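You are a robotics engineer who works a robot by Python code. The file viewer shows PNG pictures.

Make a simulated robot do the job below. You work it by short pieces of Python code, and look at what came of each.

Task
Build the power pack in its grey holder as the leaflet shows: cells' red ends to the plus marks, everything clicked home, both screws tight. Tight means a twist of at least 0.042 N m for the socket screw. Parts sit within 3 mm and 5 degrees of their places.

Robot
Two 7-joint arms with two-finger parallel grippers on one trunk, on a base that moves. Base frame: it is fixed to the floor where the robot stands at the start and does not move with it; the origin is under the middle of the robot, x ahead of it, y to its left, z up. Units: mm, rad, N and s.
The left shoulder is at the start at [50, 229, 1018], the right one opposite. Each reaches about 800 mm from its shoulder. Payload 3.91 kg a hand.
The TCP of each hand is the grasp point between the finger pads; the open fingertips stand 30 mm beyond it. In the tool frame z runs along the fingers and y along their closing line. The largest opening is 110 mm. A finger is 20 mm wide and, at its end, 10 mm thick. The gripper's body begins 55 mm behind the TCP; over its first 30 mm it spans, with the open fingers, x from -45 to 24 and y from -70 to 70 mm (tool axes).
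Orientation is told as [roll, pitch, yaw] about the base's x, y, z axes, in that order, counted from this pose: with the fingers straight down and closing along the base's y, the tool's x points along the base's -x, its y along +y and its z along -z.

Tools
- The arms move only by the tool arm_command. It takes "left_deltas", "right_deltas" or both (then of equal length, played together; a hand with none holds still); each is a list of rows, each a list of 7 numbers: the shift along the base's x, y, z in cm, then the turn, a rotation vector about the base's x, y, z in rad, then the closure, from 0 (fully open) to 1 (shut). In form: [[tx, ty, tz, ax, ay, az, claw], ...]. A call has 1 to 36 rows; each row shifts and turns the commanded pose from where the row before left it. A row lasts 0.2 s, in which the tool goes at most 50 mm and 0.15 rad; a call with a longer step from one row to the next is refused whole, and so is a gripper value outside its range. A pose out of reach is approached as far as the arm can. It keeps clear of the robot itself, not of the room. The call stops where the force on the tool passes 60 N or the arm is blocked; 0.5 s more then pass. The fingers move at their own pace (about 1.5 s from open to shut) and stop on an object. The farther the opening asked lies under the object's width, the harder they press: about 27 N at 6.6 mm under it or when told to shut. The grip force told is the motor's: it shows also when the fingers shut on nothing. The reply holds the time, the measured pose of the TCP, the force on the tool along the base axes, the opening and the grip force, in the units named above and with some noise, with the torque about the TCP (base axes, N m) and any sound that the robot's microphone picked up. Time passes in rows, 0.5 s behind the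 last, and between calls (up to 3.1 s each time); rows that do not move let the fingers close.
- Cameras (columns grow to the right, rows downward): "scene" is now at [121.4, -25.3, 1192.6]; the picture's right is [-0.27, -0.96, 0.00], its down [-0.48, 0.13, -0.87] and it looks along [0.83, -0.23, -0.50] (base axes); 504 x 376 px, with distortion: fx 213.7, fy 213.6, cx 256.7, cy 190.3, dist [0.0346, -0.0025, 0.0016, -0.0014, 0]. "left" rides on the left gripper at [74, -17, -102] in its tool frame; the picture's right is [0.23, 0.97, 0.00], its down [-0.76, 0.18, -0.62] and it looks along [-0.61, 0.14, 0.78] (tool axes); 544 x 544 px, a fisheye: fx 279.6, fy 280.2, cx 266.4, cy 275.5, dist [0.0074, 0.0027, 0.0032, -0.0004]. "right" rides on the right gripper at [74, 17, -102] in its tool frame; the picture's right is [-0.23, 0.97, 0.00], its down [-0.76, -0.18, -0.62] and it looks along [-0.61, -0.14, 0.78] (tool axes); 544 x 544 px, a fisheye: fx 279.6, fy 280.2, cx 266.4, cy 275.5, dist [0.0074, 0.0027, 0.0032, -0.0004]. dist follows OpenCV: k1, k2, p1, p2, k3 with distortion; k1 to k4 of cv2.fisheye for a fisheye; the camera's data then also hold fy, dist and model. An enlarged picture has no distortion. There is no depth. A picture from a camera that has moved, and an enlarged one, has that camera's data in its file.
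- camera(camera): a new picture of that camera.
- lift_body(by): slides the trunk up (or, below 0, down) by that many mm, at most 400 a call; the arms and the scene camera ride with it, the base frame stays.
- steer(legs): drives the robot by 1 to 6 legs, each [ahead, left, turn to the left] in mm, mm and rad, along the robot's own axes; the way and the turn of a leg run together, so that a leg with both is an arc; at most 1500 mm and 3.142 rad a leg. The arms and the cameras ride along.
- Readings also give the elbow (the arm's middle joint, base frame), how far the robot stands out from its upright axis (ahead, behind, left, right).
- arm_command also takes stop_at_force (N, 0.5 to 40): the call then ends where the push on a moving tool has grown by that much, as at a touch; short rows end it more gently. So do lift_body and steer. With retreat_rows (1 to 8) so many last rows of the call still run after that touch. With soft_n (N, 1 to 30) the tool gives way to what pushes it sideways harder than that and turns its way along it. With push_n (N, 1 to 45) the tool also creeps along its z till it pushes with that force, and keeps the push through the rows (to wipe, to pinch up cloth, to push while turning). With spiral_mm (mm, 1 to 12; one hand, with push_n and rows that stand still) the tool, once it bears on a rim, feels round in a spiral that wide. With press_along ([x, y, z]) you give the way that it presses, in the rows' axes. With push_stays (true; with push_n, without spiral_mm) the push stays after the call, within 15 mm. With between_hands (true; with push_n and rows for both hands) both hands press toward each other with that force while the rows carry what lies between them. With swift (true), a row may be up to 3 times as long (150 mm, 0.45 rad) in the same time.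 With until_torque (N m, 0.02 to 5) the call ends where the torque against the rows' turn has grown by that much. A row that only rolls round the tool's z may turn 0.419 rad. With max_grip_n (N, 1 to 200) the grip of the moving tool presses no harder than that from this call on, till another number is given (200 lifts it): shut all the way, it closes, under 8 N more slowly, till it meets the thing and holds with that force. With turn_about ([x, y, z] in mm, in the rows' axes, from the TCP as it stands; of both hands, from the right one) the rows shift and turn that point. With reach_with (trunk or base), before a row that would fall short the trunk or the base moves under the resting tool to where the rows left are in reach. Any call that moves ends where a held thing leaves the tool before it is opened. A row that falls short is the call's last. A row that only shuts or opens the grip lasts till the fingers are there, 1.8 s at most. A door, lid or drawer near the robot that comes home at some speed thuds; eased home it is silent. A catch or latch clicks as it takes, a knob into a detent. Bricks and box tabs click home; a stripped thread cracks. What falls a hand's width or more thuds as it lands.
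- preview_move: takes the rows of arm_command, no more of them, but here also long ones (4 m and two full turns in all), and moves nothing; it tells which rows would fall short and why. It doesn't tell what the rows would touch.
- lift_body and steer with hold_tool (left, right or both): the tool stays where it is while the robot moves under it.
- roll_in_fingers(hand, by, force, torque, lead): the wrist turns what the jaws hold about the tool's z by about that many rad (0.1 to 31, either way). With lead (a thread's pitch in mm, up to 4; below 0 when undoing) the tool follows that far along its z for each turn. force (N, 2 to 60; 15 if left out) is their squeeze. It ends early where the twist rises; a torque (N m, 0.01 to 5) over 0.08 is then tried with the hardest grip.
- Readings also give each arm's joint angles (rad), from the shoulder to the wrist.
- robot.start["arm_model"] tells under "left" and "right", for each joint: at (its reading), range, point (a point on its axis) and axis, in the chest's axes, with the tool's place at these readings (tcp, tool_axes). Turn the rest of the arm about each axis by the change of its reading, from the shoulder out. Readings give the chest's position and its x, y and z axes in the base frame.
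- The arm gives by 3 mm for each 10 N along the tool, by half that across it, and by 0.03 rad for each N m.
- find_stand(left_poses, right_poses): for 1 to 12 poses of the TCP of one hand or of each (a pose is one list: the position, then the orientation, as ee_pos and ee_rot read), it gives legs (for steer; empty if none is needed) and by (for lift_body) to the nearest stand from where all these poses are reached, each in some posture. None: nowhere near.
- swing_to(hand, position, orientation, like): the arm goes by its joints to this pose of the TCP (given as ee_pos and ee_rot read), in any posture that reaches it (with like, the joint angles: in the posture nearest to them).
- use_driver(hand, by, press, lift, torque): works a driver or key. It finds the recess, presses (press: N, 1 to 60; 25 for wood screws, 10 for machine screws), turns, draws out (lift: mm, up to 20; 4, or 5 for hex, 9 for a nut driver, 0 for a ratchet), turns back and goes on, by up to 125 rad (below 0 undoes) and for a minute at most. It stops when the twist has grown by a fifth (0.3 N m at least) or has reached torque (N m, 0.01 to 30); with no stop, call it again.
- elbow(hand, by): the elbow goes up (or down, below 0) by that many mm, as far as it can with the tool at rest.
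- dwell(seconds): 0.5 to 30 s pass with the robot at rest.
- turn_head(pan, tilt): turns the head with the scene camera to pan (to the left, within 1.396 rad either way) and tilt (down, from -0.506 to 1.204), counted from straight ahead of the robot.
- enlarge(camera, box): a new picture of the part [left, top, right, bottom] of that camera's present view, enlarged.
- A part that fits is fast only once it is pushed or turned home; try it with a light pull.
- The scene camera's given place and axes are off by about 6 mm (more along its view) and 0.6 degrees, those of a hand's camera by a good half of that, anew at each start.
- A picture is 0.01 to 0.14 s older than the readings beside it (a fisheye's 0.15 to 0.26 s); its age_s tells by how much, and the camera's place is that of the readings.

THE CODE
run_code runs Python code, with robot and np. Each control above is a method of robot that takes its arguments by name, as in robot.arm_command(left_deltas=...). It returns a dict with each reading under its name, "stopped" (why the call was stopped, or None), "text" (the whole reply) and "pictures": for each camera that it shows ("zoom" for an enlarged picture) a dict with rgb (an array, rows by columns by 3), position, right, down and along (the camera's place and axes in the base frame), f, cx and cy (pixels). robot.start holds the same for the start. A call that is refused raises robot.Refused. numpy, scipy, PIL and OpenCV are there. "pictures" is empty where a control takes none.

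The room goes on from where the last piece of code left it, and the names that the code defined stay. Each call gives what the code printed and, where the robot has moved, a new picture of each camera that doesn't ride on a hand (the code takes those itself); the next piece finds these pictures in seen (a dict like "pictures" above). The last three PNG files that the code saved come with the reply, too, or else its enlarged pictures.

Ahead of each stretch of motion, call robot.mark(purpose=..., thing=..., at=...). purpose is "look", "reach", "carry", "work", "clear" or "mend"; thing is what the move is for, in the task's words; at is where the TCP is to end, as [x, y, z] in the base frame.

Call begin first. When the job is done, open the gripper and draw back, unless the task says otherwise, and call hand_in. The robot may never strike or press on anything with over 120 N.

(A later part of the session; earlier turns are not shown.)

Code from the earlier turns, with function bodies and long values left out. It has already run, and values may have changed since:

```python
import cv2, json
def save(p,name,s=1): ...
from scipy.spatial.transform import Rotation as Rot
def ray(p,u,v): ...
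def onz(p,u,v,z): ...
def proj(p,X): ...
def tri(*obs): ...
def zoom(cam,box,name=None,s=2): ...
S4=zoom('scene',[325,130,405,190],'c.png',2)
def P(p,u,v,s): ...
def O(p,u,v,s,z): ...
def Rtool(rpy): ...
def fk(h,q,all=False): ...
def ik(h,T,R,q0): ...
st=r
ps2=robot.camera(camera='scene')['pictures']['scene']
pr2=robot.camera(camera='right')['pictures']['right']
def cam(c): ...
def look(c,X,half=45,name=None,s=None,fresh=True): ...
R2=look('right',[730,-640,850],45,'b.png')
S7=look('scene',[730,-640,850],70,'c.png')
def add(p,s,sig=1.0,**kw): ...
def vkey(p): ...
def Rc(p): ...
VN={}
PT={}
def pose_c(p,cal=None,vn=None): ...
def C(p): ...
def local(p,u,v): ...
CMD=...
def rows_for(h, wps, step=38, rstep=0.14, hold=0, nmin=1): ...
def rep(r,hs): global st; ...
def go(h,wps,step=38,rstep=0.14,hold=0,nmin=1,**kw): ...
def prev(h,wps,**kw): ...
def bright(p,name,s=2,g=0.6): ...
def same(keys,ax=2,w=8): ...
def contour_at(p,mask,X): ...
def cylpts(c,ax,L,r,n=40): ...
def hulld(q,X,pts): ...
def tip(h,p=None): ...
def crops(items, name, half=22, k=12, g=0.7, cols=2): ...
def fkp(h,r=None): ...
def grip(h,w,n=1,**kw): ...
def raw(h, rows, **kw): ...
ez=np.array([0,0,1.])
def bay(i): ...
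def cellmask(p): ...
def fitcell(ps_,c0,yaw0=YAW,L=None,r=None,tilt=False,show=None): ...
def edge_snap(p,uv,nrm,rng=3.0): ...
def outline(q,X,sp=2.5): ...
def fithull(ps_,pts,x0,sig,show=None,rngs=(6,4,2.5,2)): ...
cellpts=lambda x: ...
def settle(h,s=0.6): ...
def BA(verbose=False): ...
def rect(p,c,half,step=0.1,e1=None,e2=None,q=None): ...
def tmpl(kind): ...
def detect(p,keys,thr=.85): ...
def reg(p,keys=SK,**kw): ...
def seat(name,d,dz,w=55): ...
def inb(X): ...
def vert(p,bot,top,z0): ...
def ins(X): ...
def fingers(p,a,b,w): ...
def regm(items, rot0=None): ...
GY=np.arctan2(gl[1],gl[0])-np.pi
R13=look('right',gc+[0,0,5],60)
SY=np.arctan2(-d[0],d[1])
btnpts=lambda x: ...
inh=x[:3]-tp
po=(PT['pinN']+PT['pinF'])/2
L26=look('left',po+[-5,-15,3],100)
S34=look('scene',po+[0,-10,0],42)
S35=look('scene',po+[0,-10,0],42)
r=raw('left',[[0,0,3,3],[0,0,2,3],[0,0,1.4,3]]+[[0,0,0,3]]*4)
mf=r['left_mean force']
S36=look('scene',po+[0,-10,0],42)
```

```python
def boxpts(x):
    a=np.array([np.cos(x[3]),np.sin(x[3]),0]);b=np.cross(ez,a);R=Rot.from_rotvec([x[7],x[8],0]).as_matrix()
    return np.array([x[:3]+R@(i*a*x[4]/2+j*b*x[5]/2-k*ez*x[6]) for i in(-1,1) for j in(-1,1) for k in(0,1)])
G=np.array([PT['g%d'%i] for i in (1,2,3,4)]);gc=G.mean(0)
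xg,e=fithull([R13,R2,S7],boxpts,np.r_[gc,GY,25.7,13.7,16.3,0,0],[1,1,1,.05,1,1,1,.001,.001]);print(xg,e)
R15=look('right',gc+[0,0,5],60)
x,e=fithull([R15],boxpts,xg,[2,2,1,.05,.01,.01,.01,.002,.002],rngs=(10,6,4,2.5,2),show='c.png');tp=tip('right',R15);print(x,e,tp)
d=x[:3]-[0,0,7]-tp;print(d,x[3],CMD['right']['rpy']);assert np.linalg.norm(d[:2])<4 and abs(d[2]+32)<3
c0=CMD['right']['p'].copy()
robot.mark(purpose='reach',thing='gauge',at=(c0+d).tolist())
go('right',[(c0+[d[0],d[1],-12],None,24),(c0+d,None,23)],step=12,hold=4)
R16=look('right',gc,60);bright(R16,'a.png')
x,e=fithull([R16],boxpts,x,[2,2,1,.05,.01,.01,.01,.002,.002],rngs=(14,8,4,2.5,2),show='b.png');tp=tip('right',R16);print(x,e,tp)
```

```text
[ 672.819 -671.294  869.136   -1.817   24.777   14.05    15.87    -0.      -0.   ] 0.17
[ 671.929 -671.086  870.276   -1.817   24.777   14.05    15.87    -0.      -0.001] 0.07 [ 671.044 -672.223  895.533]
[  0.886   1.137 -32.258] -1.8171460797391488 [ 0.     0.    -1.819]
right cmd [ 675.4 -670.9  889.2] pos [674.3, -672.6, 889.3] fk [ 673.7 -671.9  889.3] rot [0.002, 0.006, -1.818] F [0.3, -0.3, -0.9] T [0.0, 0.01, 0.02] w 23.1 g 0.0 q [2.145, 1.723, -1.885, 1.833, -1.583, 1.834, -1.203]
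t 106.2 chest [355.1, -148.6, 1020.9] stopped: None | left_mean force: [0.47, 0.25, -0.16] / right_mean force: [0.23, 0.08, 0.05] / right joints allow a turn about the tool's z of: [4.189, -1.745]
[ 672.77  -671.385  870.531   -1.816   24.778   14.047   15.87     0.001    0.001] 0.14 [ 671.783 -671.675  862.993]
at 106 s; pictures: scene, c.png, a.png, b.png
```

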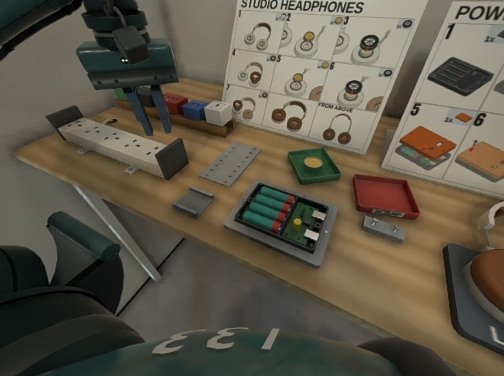

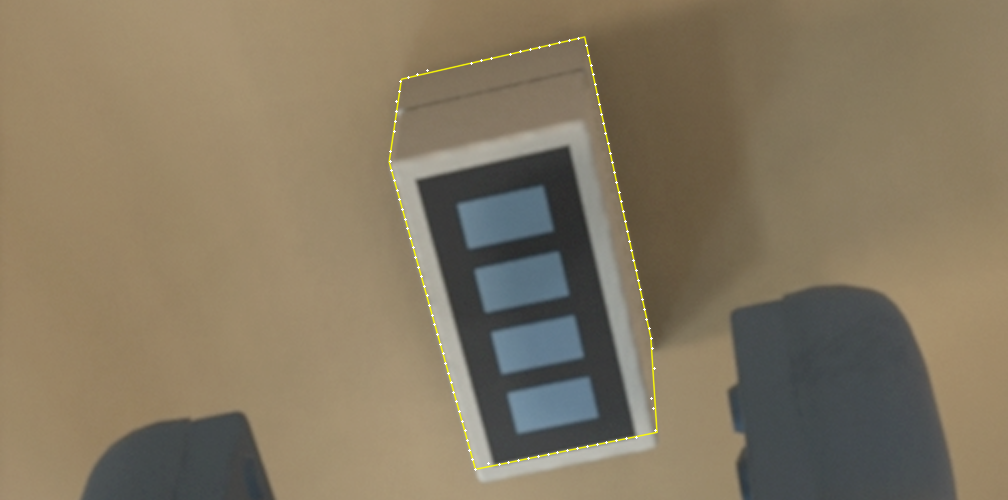

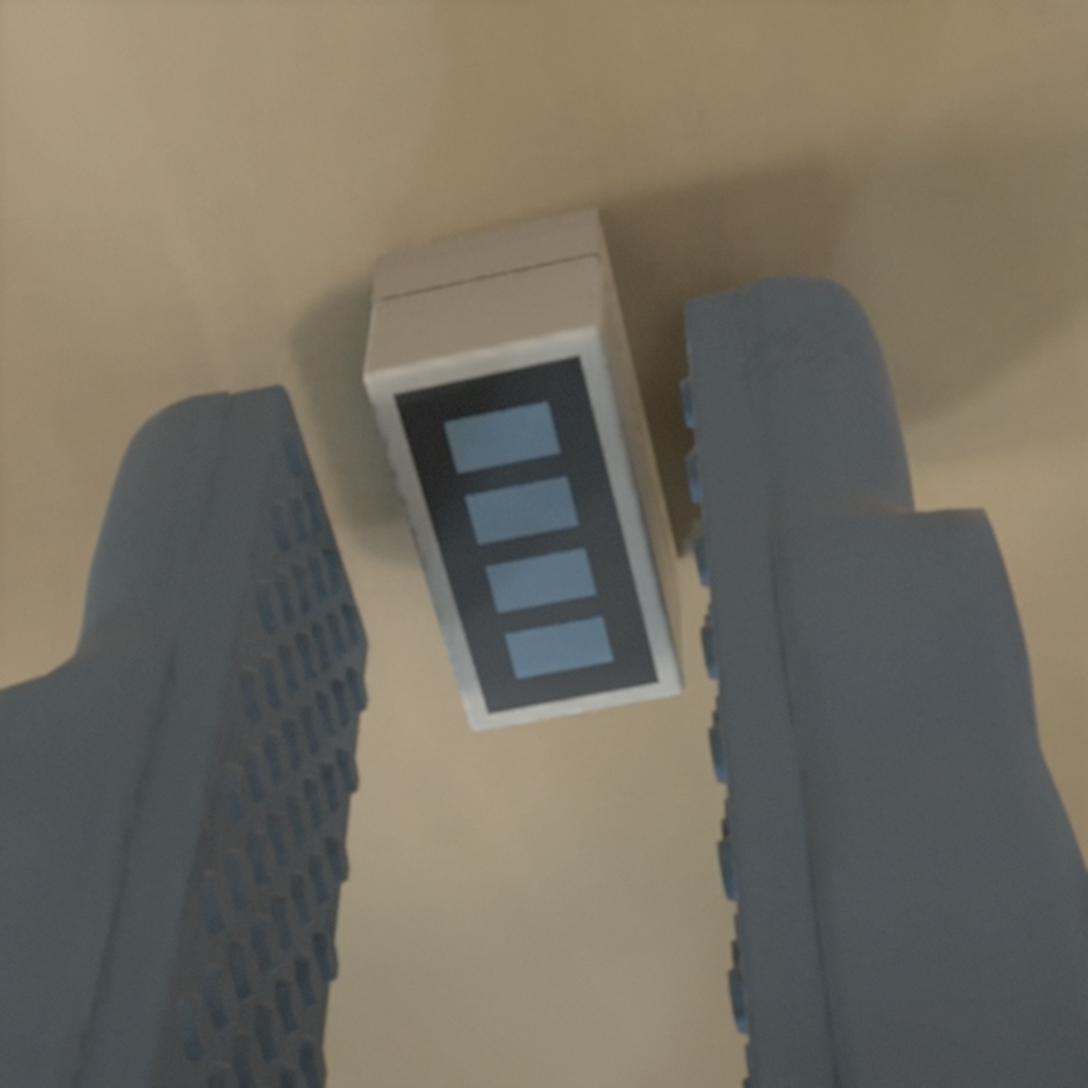

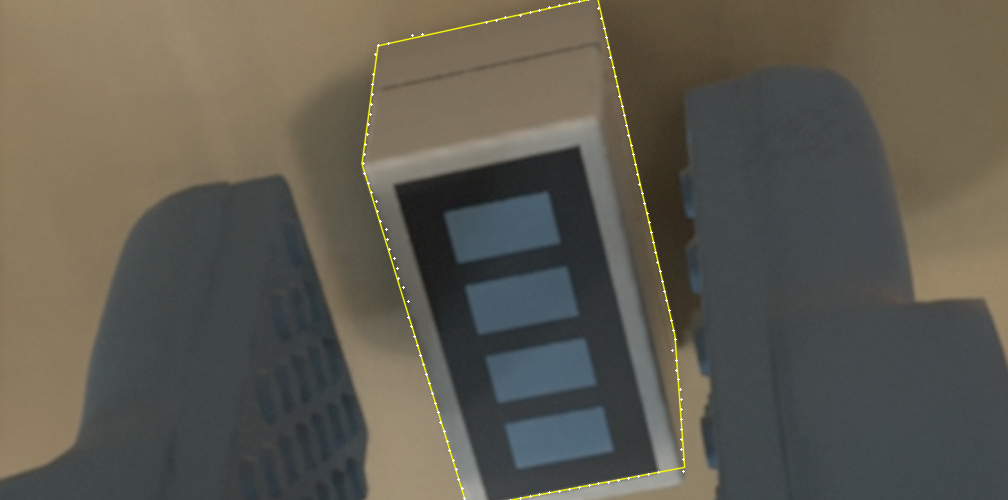

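```python
Bk=np.array([onz(*P(C(R13),u,v,2),PT['g1'][2]) for u,v in[(396,397),(549,363),(615,652),(475,681)]]);print(Bk.mean(0),gc,np.linalg.norm(Bk-np.roll(Bk,1,0),axis=1))
raw('right',[[.7,-.2,0,20],[0,0,0,20],[0,0,0,5],[0,0,0,5]])
assert 11<st['right_grip_width']<15
hc=np.mean([PT[k] for k in('ha','hb','hc','hd')],0);print(hc,ins(hc))
c0=CMD['right']['p'].copy();t=np.r_[hc[:2],866.2+16.1-7.2]+[0.8,0.8,28.5]
w=[(c0+[0,0,25],None,None),([680,-560,975],None,None),([695,-330,985],-2.5,None),(t+[-2,-25,55],SY-np.pi,None),(t+[0,0,30],None,None),(t+[0,0,11],None,None)]
prev('right',w,step=36,hold=4)
robot.mark(purpose='carry',thing='gauge',at=t.tolist())
go('right',w,step=36,hold=4)
R17=look('right',po+[15,-12,3],100);bright(R17,'a.png');S37=look('scene',po+[0,-10,0],42);bright(S37,'b.png');print(tip('right',R17))
R18=look('right',tip('right',R17)+[6,0,-3],50);bright(R18,'c.png')
```

```text
[ 672.56  -672.078  869.218] [ 672.703 -671.869  869.234] [22.934 10.937 22.881 10.817]
right cmd [ 676.1 -671.1  889.2] pos [673.5, -670.8, 888.8] fk [ 674.3 -671.9  889.6] rot [-0.003, -0.001, -1.821] F [0.1, -0.4, 0.1] T [0.01, 0.02, 0.0] w 12.9 g 24.0 q [2.142, 1.716, -1.885, 1.829, -1.583, 1.838, -1.201]
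t 107.4 chest [355.1, -148.6, 1020.9] stopped: None | left_mean force: [-0.2, -0.23, 0.18] / right_mean force: [0.2, -0.39, 0.07] / right joints allow a turn about the tool's z of: [4.189, -1.745]
[713.381 -64.315 871.498] [ 16.9 -10.1 871.5]
25 every row is in reach
right cmd [714.2 -63.5 914.6] pos [711.6, -62.9, 915.6] fk [712.7 -63.5 916.2] rot [0.003, 0.002, -3.117] F [-0.6, 0.7, 0.8] T [-0.01, -0.07, -0.03] w 12.9 g 23.5 q [2.147, -0.03, -1.873, 1.627, -0.988, 1.272, 1.449]
t 112.5 chest [355.1, -148.6, 1020.7] stopped: None | left_mean force: [0.13, 0.15, 0.18] / right_mean force: [0.37, -0.28, -0.07] / right joints allow a turn about the tool's z of: [2.269, -4.538]
[712.377 -63.14  887.793]
at 113 s; pictures: scene, a.png, b.png, c.png
```

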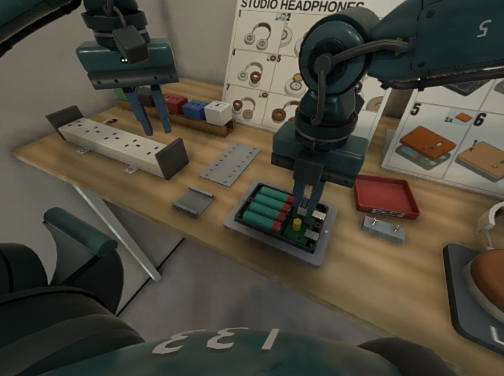

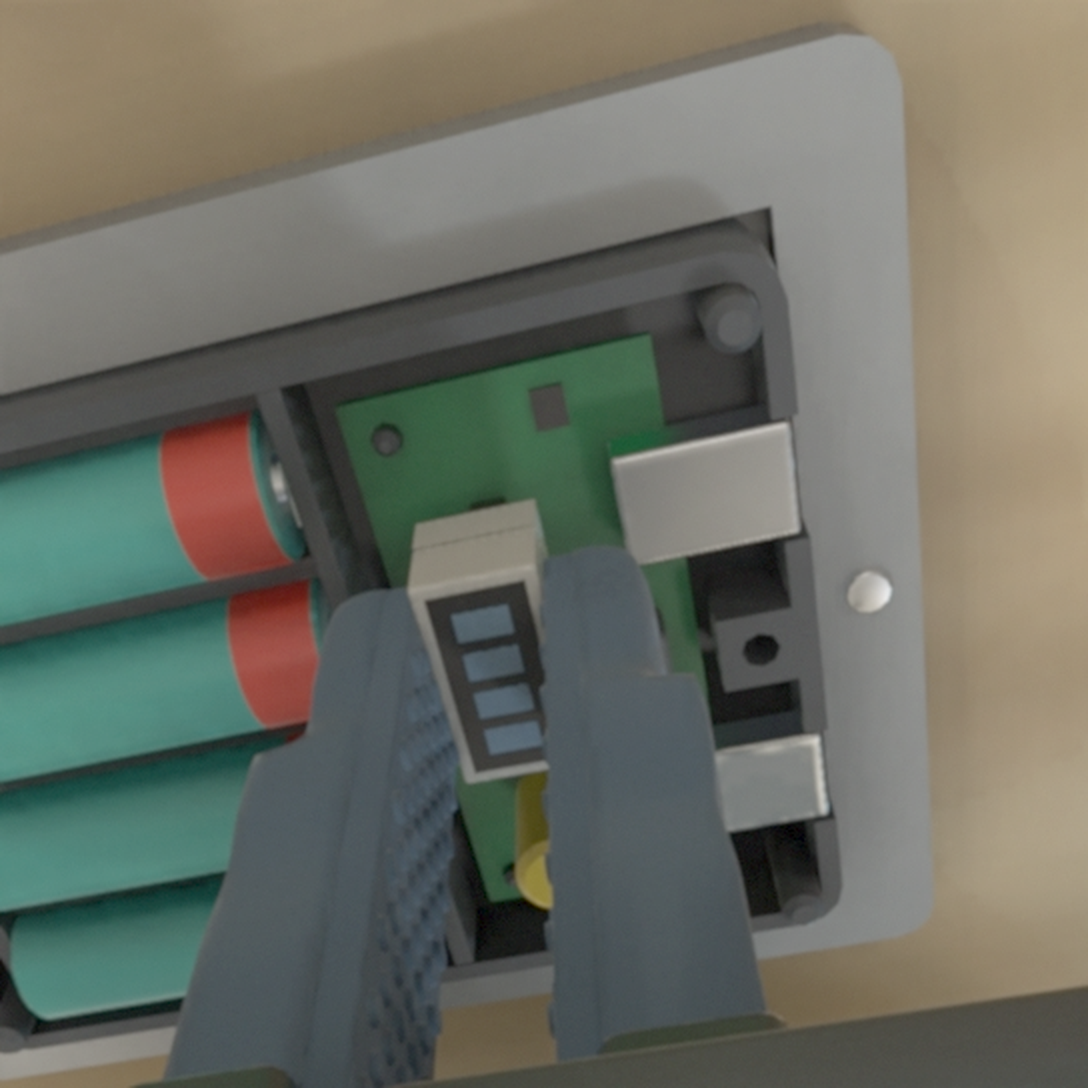

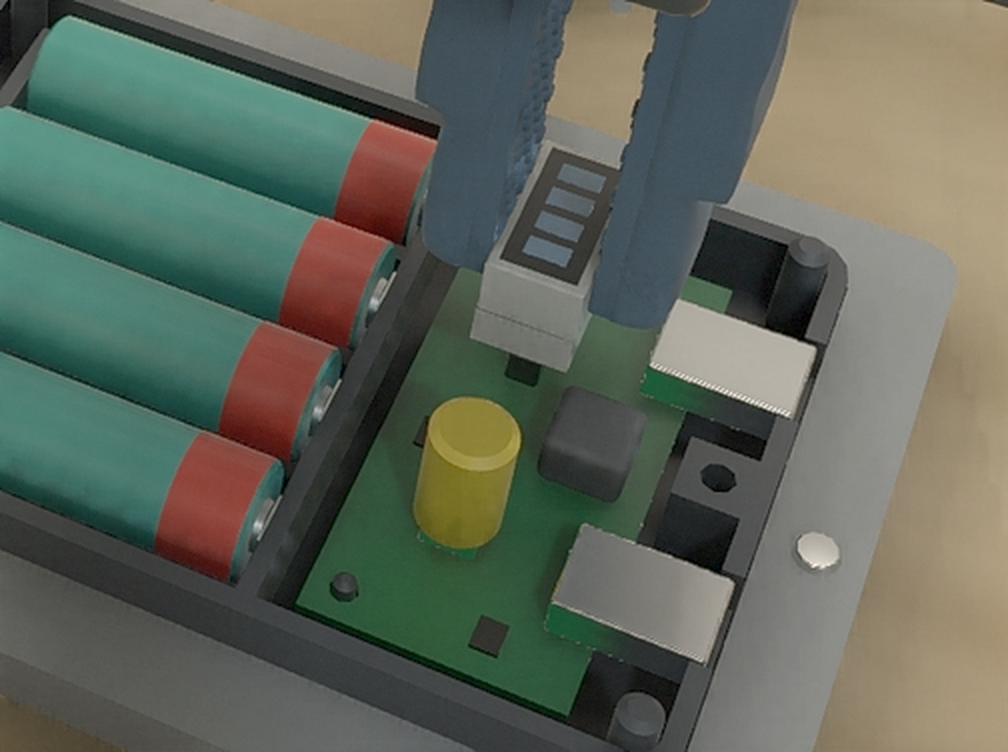

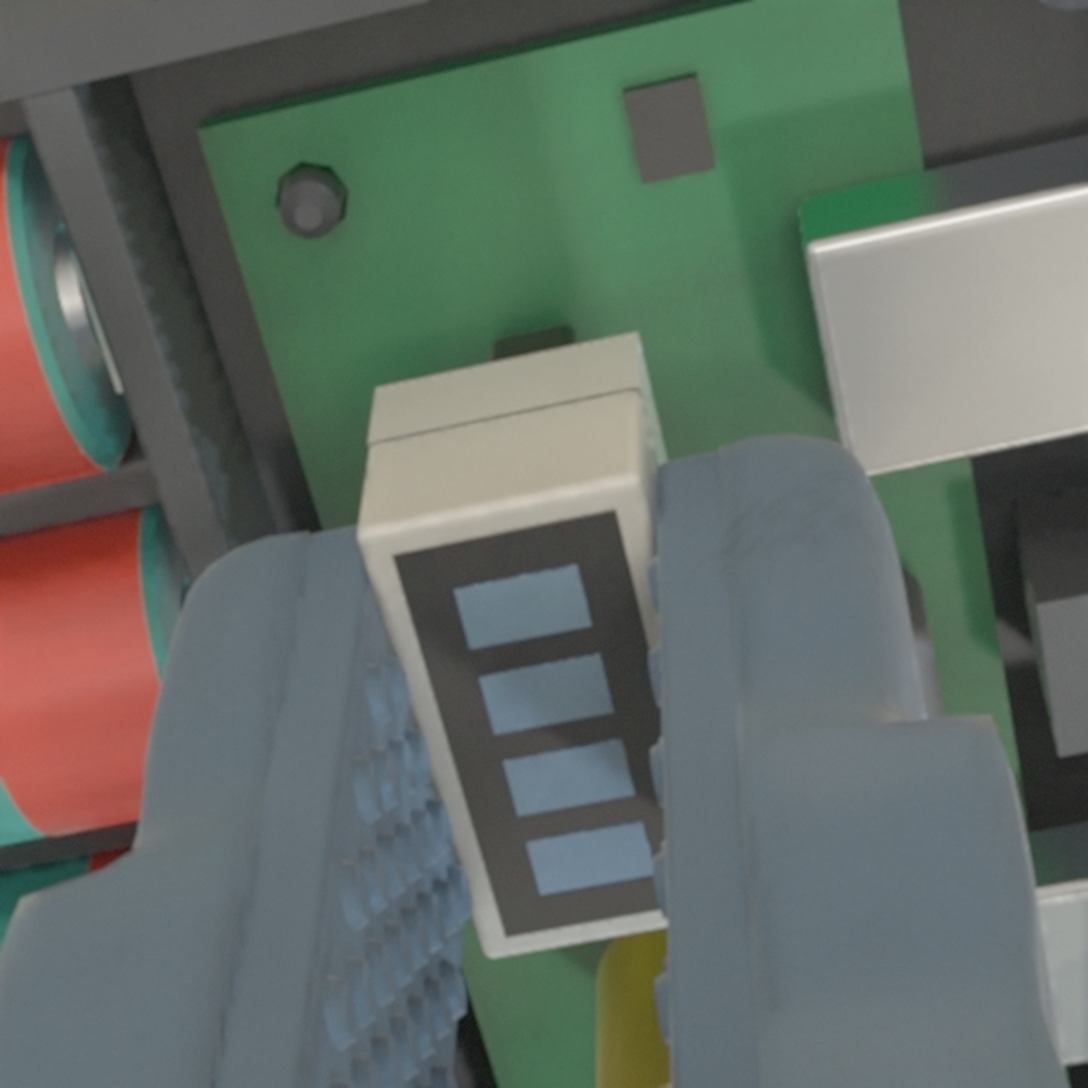

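```python
regm([(R18,'pinF',309,215),(R18,'BcF',198,128),(R18,'k4',670,131),(R17,'BdF',651,335),(R17,'holeR',761,650),(R17,'postFR',736,326),(R17,'postNR',802,914),(R17,'BcN',490,902)])
reg(S37,['holeR'],pinN=(345,580),BcN=(297,604),postNR=(639,710),postFR=(809,250),k3=(489,635),BdN=(568,712),BdF=(731,288))
A=tri(P(C(R18),393,556,2),P(C(S37),555,146,2));B=tri(P(C(R18),505,936,2),P(C(S37),499,259,2));print(A,B)
z=(A[0][2]+B[0][2])/2
Cc=O(C(R18),615,510,2,A[0][2]);D=O(C(S37),573,283,2,B[0][2]);print(Cc,D)
m=(A[0]+B[0]+Cc+D)/4;dd=A[0]+Cc-B[0]-D;print(m,hc,np.arctan2(dd[1],dd[0]),SY)
print('bottom',O(C(R18),375,385,2,z-16),O(C(R18),638,332,2,z-16),O(C(S37),471,337,2,z-16),O(C(S37),567,369,2,z-16))
print('hdr base',O(C(R18),496,341,2,866),O(C(R18),571,325,2,866),O(C(S37),505,377,2,866),O(C(S37),535,387,2,866),tip('right',R17))
```

```text
regm [-1.4 -6.9 -0.6  1.7  2.1  0.9  0.4  0.8  0.3 -1.2 -0.7  0.8  1.  -1.3 -0.3  0.4] [-0.12 -0.94  0.04] [ 0.001 -0.002  0.003]
reg scene {'holeR': 0.5, 'pinN': 0.7, 'BcN': 1.0, 'postNR': 0.6, 'postFR': 0.3, 'k3': 0.4, 'BdN': 0.5, 'BdF': 1.0} [0.83 0.35 1.93] [ 0.     0.003 -0.001]
(array([724.1, -58.7, 896. ]), [0.15, 0.15]) (array([700.9, -59. , 895.5]), [0.04, 0.04])
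[724.4 -69.4 896. ] [701.6 -69.4 895.5]
[712.75  -64.125 895.75 ] [713.381 -64.315 871.498] 0.006521646669573802 0.0269155688921923
bottom [725.7 -57.  879.8] [725.9 -71.  879.8] [699.1 -57.8 879.8] [700.  -71.6 879.8]
hdr base [721. -62. 866.] [721.2 -66.4 866. ] [705.6 -62.5 866. ] [705.9 -66.9 866. ] [712.456 -64.173 887.711]
at 113 s; pictures: none, as the robot has not moved
```

```python
robot.mark(purpose='work',thing='gauge',at=(CMD['right']['p']+[.7,-.1,-13.6]).tolist())
raw('right',[[.7,-.1,-2,5],[0,0,-2.5,5],[0,0,-2,5]]+[[0,0,0,5]]*3)
S38=look('scene',po+[0,-10,0],42);bright(S38,'b.png')
R19=look('right',tip('right')+[6,0,-3],50);bright(R19,'c.png')
def track(p0,u,v,X0,p1,X1,half=14,rng=14):
    # follow a feature (2x display px in p0, place X0) into p1 (expected place X1)
    c=np.array([u-.5,v-.5])/2;c1=proj(C(p1),X1)[0]+c-proj(C(p0),X0)[0]
    E=np.array([[0,0,0],[1,0,0],[0,1,0.]]);a=proj(C(p0),X0+E);b=proj(C(p1),X1+E);J=np.linalg.solve(a[1:]-a[0],b[1:]-b[0])
    def patch(p,c,J,h):
        t=np.arange(-h,h+.01,.25);U,V=np.meshgrid(t,t);uv=(c+np.stack([U,V],-1)@J).astype(np.float32);return cv2.remap(p['rgb'],uv[...,0],uv[...,1],cv2.INTER_CUBIC).astype(np.float32)
    m=cv2.matchTemplate(patch(p1,c1,J,half+rng),patch(p0,c,np.eye(2),half),cv2.TM_CCOEFF_NORMED);i,j=np.unravel_index(m.argmax(),m.shape)
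    if m.max()<.85:print('weak',u,v,m.max())
    return tuple((c1+(np.array([j,i])*.25-rng)@J)*2+.5)
reg(S38,['holeR'],**{k:track(S37,u,v,PT[k],S38,PT[k]) for k,(u,v) in dict(pinN=(345,580),BcN=(297,604),postNR=(639,710),postFR=(809,250),k3=(489,635),BdN=(568,712)).items()})
regm([(R19,k)+track(R18,u,v,PT[k],R19,PT[k],24,24) for k,u,v in[('BcF',198,128),('k4',670,131),('pinF',308,209)]],VN[vkey(R18)][3:])
dd=np.array([.7,-.1,-6.5])
for X,a,b in((A[0],(393,556),(555,146)),(B[0],(505,936),(499,259))):
    Y=tri(P(C(R19),*track(R18,*a,X,R19,X+dd,10,20),2),P(C(S38),*track(S37,*b,X,S38,X+dd,6),2));print(Y,Y[0]-X)
```

```text
right cmd [714.9 -63.6 908.1] pos [713.8, -63.5, 908.1] fk [713.3 -63.9 908.7] rot [0.003, 0.002, -3.117] F [0.4, 1.3, -0.8] T [0.02, 0.0, -0.01] w 12.9 g 23.4 q [2.135, -0.033, -1.883, 1.632, -1.0, 1.26, 1.452]
t 113.8 chest [355.2, -148.6, 1020.7] stopped: None | left_mean force: [0.11, 0.12, 0.35] / right_mean force: [0.01, 0.06, 0.34] / right joints allow a turn about the tool's z of: [2.094, -4.538]
reg scene {'holeR': 0.4, 'pinN': 0.6, 'BcN': 1.0, 'postNR': 0.5, 'postFR': 0.3, 'k3': 0.3, 'BdN': 0.5} [ 0.47 -0.05  1.87] [0.001 0.002 0.   ]
regm [ 0.2  1.6  0.4 -0.1 -0.7 -1.4] [ 1.43 -0.43  0.13] [ 0.001 -0.002  0.003]
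weak 555 146 0.6396152
(array([726.9, -58.7, 892.8]), [0.63, 0.63]) [ 2.8  0.  -3.2]
(array([701.9, -59.1, 888.7]), [0.02, 0.02]) [ 1.  -0.1 -6.8]
at 114 s; pictures: scene, b.png, c.png
```

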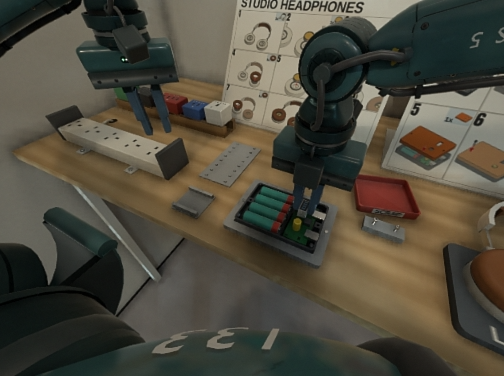

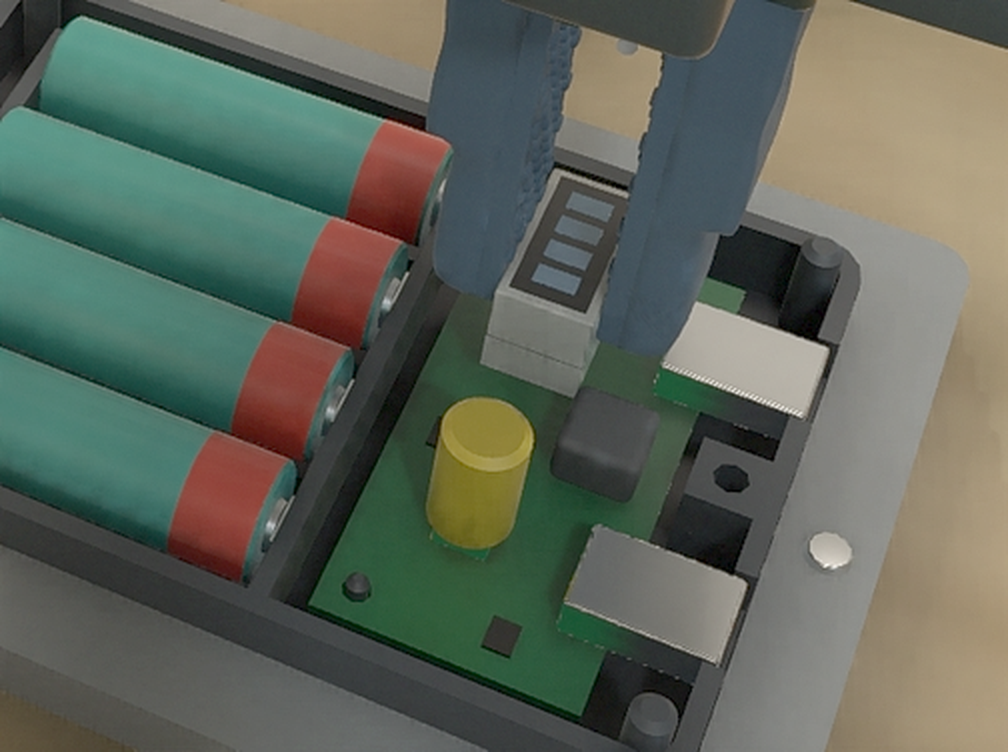

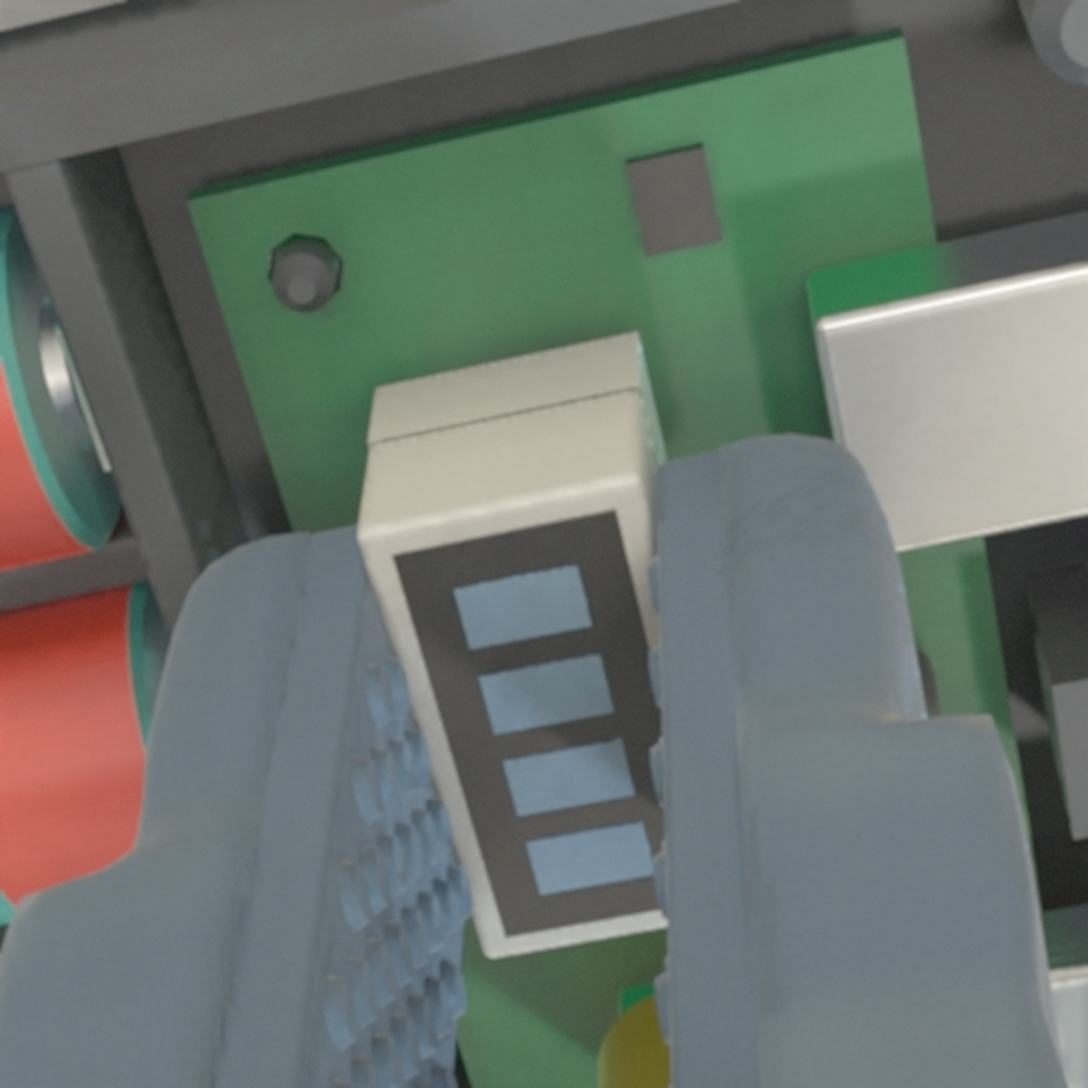

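```python
r=raw('right',[[-.2,0,-1,5]]+[[0,0,-1.05,5]]*10+[[0,0,0,5]]*2,stop_at_force=13)
S39=look('scene',po+[0,-10,0],42);bright(S39,'a.png')
if 'snap' in r['text'] or 'click' in r['text']:
    F=r['right_mean force'][2];u=F*.41+1.3
    raw('right',[[0,0,u*.5,5],[0,0,u*.3,5],[0,0,u*.2,5]]+[[0,0,0,5]]*4)
    S40=look('scene',po+[0,-10,0],42);bright(S40,'b.png')
```

```text
right cmd [712.3 -62.6 901.9] pos [712.3, -62.6, 901.9] fk [713.4 -64.3 902.4] rot [0.001, 0.002, -3.117] F [0.6, 0.0, 0.9] T [0.05, -0.02, 0.01] w 12.9 g 24.0 q [2.126, -0.035, -1.892, 1.637, -1.009, 1.248, 1.457]
t 117.0 chest [355.1, -148.6, 1020.6] stopped: stopped in row 13 (right hand): the force on the tool changed by as much as was asked; the commanded pose now lies on the row's line, as far along as the tool got | left_mean force: [0.39, 0.5, 0.59] / right_mean force: [-0.53, -1.63, 12.53] / right joints allow a turn about the tool's z of: [2.094, -4.538] / heard: snap / stopped in row 13 (right hand): the force on the tool changed by as much as was asked; the commanded pose now lies on the row's line, as far along as the tool got
right cmd [712.3 -62.6 908.3] pos [714.1, -62.8, 907.5] fk [714.  -63.8 908.4] rot [0.003, 0.002, -3.117] F [0.0, 0.8, -0.5] T [0.02, -0.03, 0.03] w 12.9 g 23.5 q [2.133, -0.033, -1.883, 1.63, -1.002, 1.26, 1.452]
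t 118.4 chest [355.1, -148.6, 1020.7] stopped: None | left_mean force: [-0.14, 0.42, -0.21] / right_mean force: [0.07, 0.06, -0.18] / right joints allow a turn about the tool's z of: [2.094, -4.538] / heard: pop
at 118 s; pictures: scene, a.png, b.png
```

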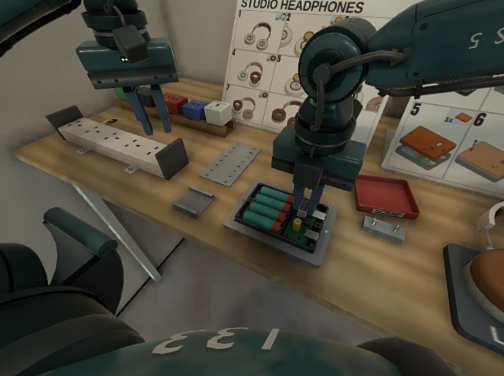

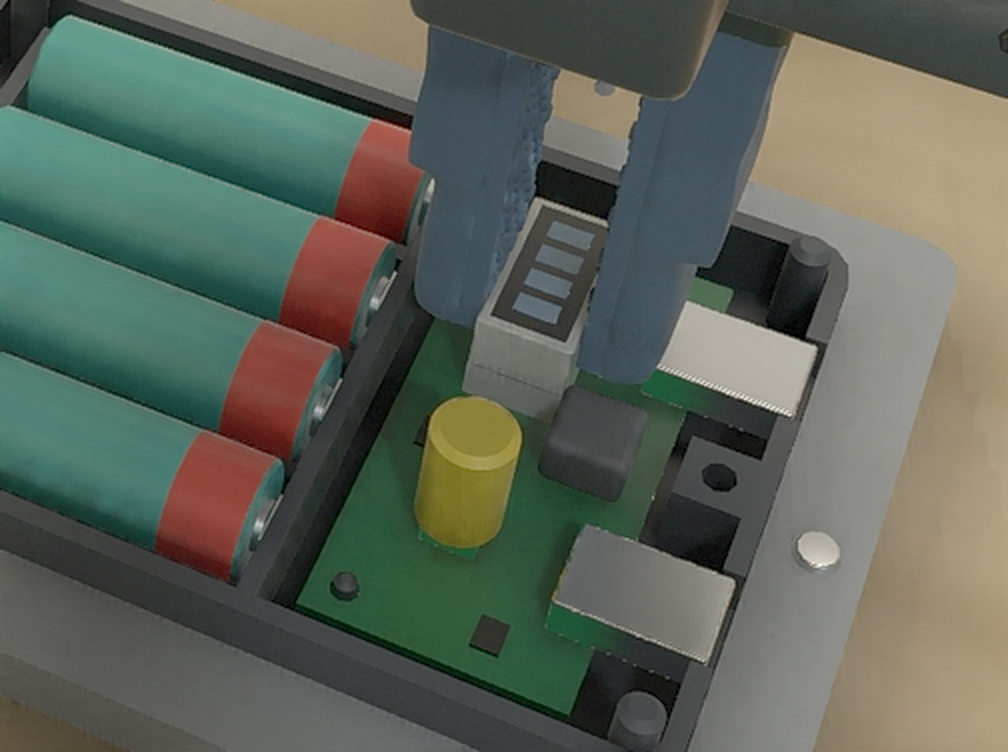

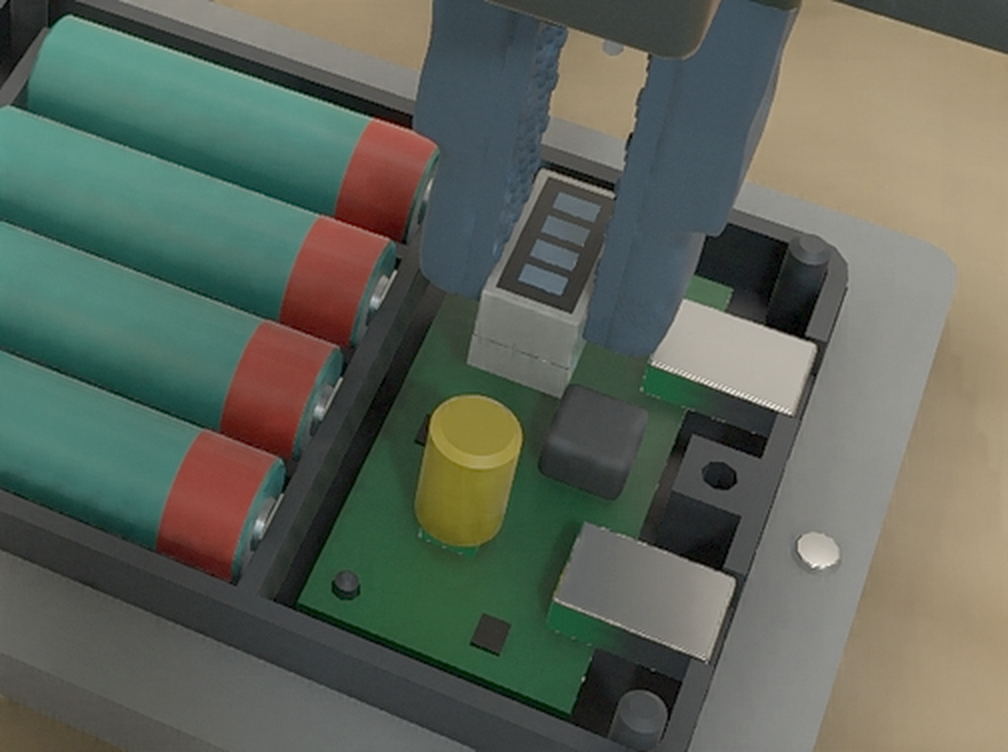

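```python
robot.mark(purpose='mend',thing='gauge',at=(CMD['right']['p']+[0,0,-6.4]).tolist())
r=raw('right',[[0,-.2,-1,5]]+[[0,0,-1.05,5]]*9+[[0,0,0,5]]*3,stop_at_force=18)
S39=look('scene',po+[0,-10,0],42);bright(S39,'a.png')
```

```text
right cmd [712.3 -62.8 897.9] pos [713.9, -63.9, 900.6] fk [713.7 -63.9 902.3] rot [0.001, 0.002, -3.117] F [0.7, 0.0, 10.2] T [-0.03, 0.13, 0.02] w 12.9 g 23.4 q [2.124, -0.037, -1.892, 1.634, -1.012, 1.248, 1.456]
t 121.2 chest [354.6, -148.9, 1020.7] stopped: None | left_mean force: [-0.29, -0.39, -0.28] / right_mean force: [0.01, -1.68, 11.74] / right joints allow a turn about the tool's z of: [2.094, -4.538] / heard: snap
at 121 s; pictures: scene, a.png
```

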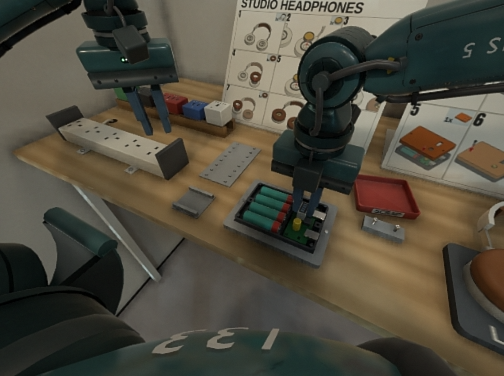

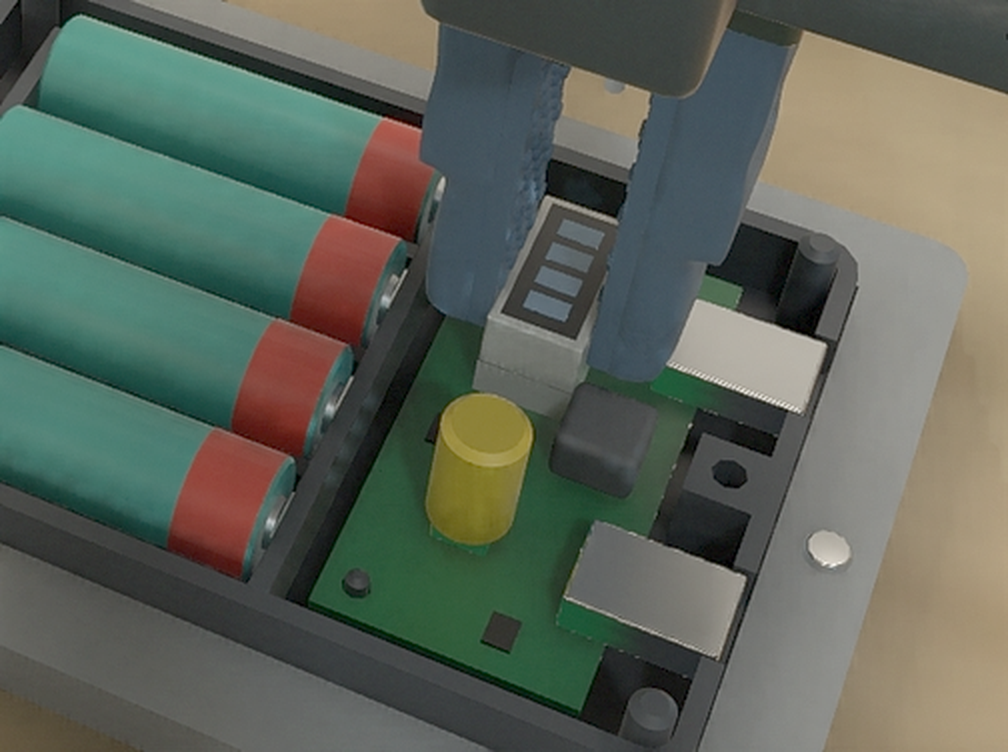

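```python
robot.mark(purpose='work',thing='gauge',at=(CMD['right']['p']+[0,0,4.7]).tolist())
r=raw('right',[[0,0,2.5,5],[0,0,1.5,5],[0,0,.7,5]]+[[0,0,0,5]]*4)
S40=look('scene',po+[0,-10,0],42);bright(S40,'a.png')
# lid geometry from earlier pictures
lc=(PT['lidL']+PT['lidR'])/2;ly=PT['lidL']-PT['lidR'];print(np.linalg.norm(ly));ly/=np.linalg.norm(ly);lx=np.cross(ly,ez);LY=np.arctan2(lx[1],lx[0]);print(lc,LY)
def lidpts(x):
    a=np.array([np.cos(x[3]),np.sin(x[3]),0]);b=np.cross(ez,a);R=Rot.from_rotvec([x[7],x[8],0]).as_matrix();r=x[9]
    return np.array([x[:3]+R@(i*a*(x[4]/2-r+r*np.cos(t))+j*b*(x[5]/2-r+r*np.sin(t))-k*ez*x[6]) for i in(-1,1) for j in(-1,1) for k in(0,1) for t in np.linspace(0,np.pi/2,6)])
xl,e=fithull([S7,R2,S4],lidpts,np.r_[lc,LY,97,139,13,0,0,6],[.05,.05,.05,.001,3,3,2,.001,.001,2],show='b.png');print(xl,e)
print('headphone base corner',O(C(S7),472,690,2,862),'cup top',tri(P(C(ps2),806,545,2.2),P(C(pr2),353,313,1.7)))
print('blade rack',O(C(S7),523,150,2,853),O(C(S7),1005,425,2,853))
```

```text
right cmd [712.3 -62.8 902.6] pos [713.9, -63.9, 900.7] fk [713.6 -63.1 902.5] rot [0.001, 0.002, -3.117] F [-0.2, -0.3, -0.1] T [0.03, 0.02, 0.0] w 12.9 g 24.0 q [2.124, -0.037, -1.89, 1.634, -1.011, 1.248, 1.457]
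t 122.7 chest [355.1, -148.6, 1020.7] stopped: None | left_mean force: [-0.06, 0.17, 0.13] / right_mean force: [0.22, -0.2, 0.02] / right joints allow a turn about the tool's z of: [2.094, -4.538]
124.8643598400285
[ 783.102 -635.374  866.304] 0.23132804466795737
[ 783.129 -635.375  866.326    0.231   98.     139.379   13.094   -0.001    0.       6.933] 0.1
headphone base corner [ 647.  -515.7  862. ] cup top (array([ 716.2, -456.2,  895.6]), [1.0, 1.0])
blade rack [ 830.2 -753.4  853. ] [ 679.4 -756.5  853. ]
at 123 s; pictures: scene, a.png, b.png
```

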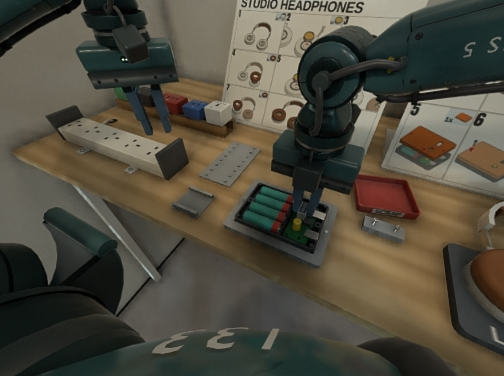

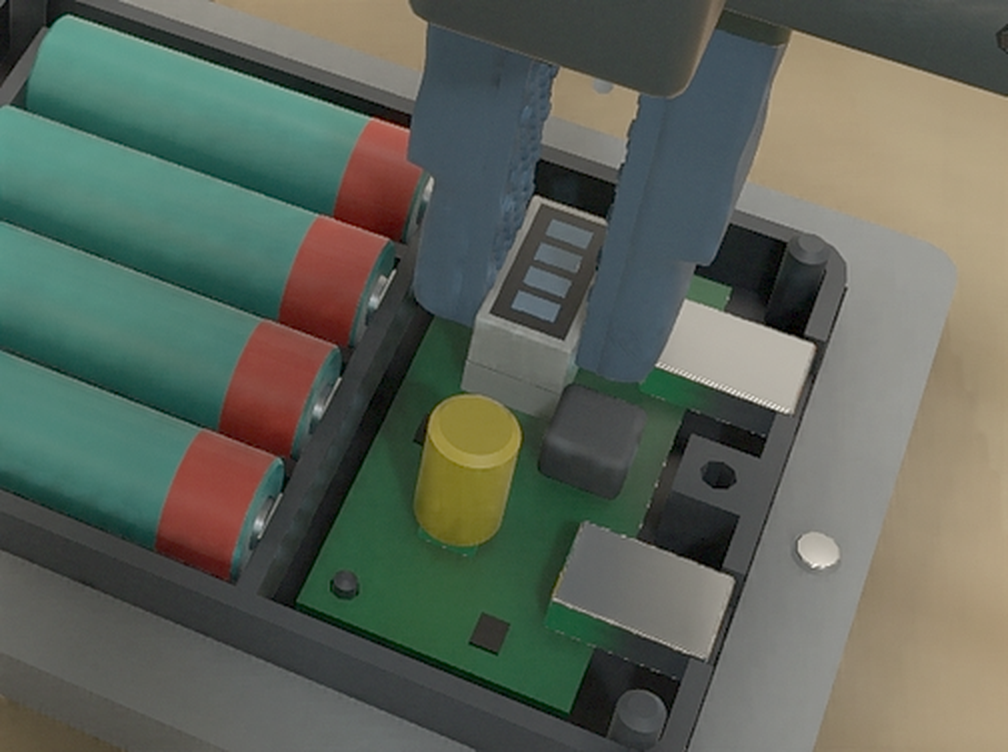

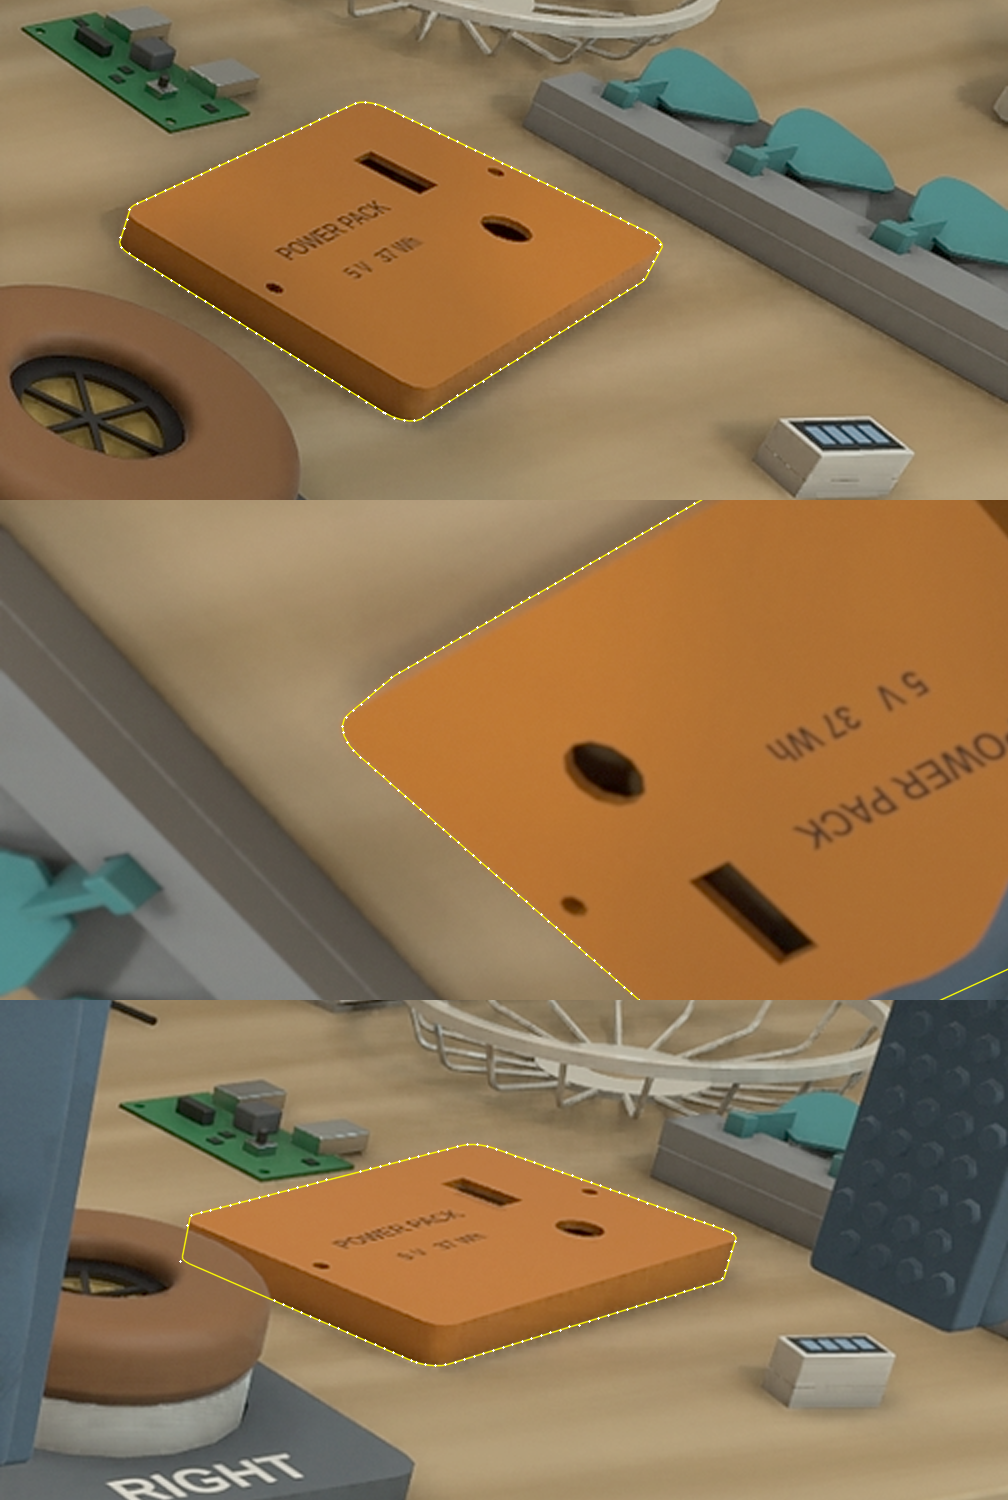

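```python
r=raw('right',[[0,0,.6,5]]+[[0,0,0,5]]*5)
if r['right_mean force'][2]<-0.6 and 'pop' not in r['text']:
    robot.mark(purpose='clear',thing='gauge',at=[713,-63,945])
    raw('right',[[0,0,-.7,5],[0,0,0,19]])
    c0=CMD['right']['p'].copy();g=np.r_[lc[:2],855.8]+[2,0.8,26.6]
    robot.mark(purpose='reach',thing='lid',at=g.tolist())
    go('right',[(c0+[0,0,25],None,19),(c0+[5,-50,60],None,40),([750,-400,985],-2.0,95),(g+[0,25,70],LY-np.pi/2,110),(g+[0,0,32],None,110)],step=38,hold=4)
    R20=look('right',lc+[0,0,0],185);bright(R20,'a.png');S41=look('scene',po+[0,20,0],58);bright(S41,'b.png');print(tip('right',R20))
```

```text
right cmd [712.3 -62.8 903.2] pos [713.9, -63.9, 900.7] fk [713.6 -63.1 902.5] rot [0.001, 0.002, -3.117] F [-0.8, -0.8, 0.4] T [0.03, 0.01, -0.05] w 12.9 g 23.4 q [2.124, -0.037, -1.89, 1.634, -1.011, 1.248, 1.457]
t 124.0 chest [355.1, -148.6, 1020.7] stopped: None | left_mean force: [-0.01, -0.22, -0.17] / right_mean force: [-0.11, -0.36, -0.02] / right joints allow a turn about the tool's z of: [2.094, -4.538]
at 124 s; pictures: scene
```

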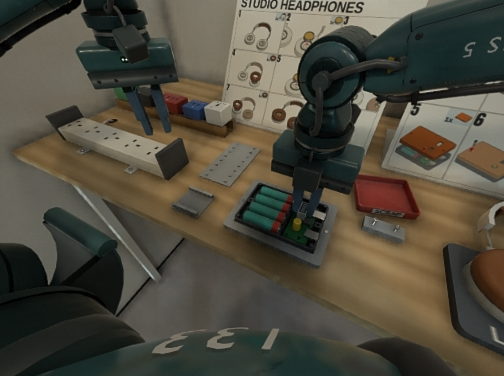

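```python
r=raw('right',[[0,0,.6,5]]+[[0,0,0,5]]*5)
if r['right_mean force'][2]<-0.6 and 'pop' not in r['text']:
    robot.mark(purpose='clear',thing='gauge',at=[713,-63,945])
    raw('right',[[0,0,-1.2,5],[0,0,0,19]])
    c0=CMD['right']['p'].copy();g=np.r_[lc[:2],855.8]+[1,1.3,27.2]
    robot.mark(purpose='reach',thing='lid',at=g.tolist())
    go('right',[(c0+[0,0,25],None,19),(c0+[5,-50,60],None,40),([750,-400,985],-2.0,95),(g+[0,25,70],LY-np.pi/2,110),(g+[0,0,32],None,110)],step=38,hold=4)
    R20=look('right',lc+[0,0,0],185);bright(R20,'a.png');S41=look('scene',po+[0,20,0],58);bright(S41,'b.png');print(tip('right',R20))
```

```text
right cmd [712.3 -62.8 903.8] pos [713.6, -64.0, 903.6] fk [713.5 -63.6 903.1] rot [0.005, 0.002, -3.117] F [0.6, 0.4, -2.3] T [-0.04, -0.04, 0.01] w 12.9 g 23.2 q [2.126, -0.037, -1.89, 1.634, -1.009, 1.251, 1.457]
t 125.3 chest [355.2, -148.6, 1020.7] stopped: None | left_mean force: [0.15, 0.07, 0.04] / right_mean force: [0.11, 0.1, -2.09] / right joints allow a turn about the tool's z of: [2.094, -4.538]
right cmd [712.3 -62.8 902.6] pos [713.7, -63.9, 903.6] fk [714.4 -63.4 903.4] rot [0.003, 0.002, -3.117] F [0.0, 0.2, 0.0] T [-0.01, -0.03, 0.05] w 19.2 g 0.1 q [2.126, -0.037, -1.89, 1.632, -1.011, 1.251, 1.456]
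t 126.0 chest [355.1, -148.6, 1020.7] stopped: None | right joints allow a turn about the tool's z of: [2.094, -4.538]
right cmd [ 784.1 -634.1  915. ] pos [786.2, -635.4, 915.9] fk [ 786.8 -635.4  916.3] rot [0.0, 0.001, -1.341] F [-0.6, 0.7, -0.1] T [-0.03, 0.02, 0.02] w 107.5 g 0.1 q [1.995, 1.319, -1.824, 1.522, -1.473, 1.735, -1.606]
t 131.7 chest [355.1, -148.6, 1020.7] stopped: None | left_mean force: [-0.08, -0.27, -0.12] / right_mean force: [-0.07, -0.16, 0.02] / right joints allow a turn about the tool's z of: [4.538, -1.396]
[ 786.051 -635.049  888.336]
at 132 s; pictures: scene, a.png, b.png
```

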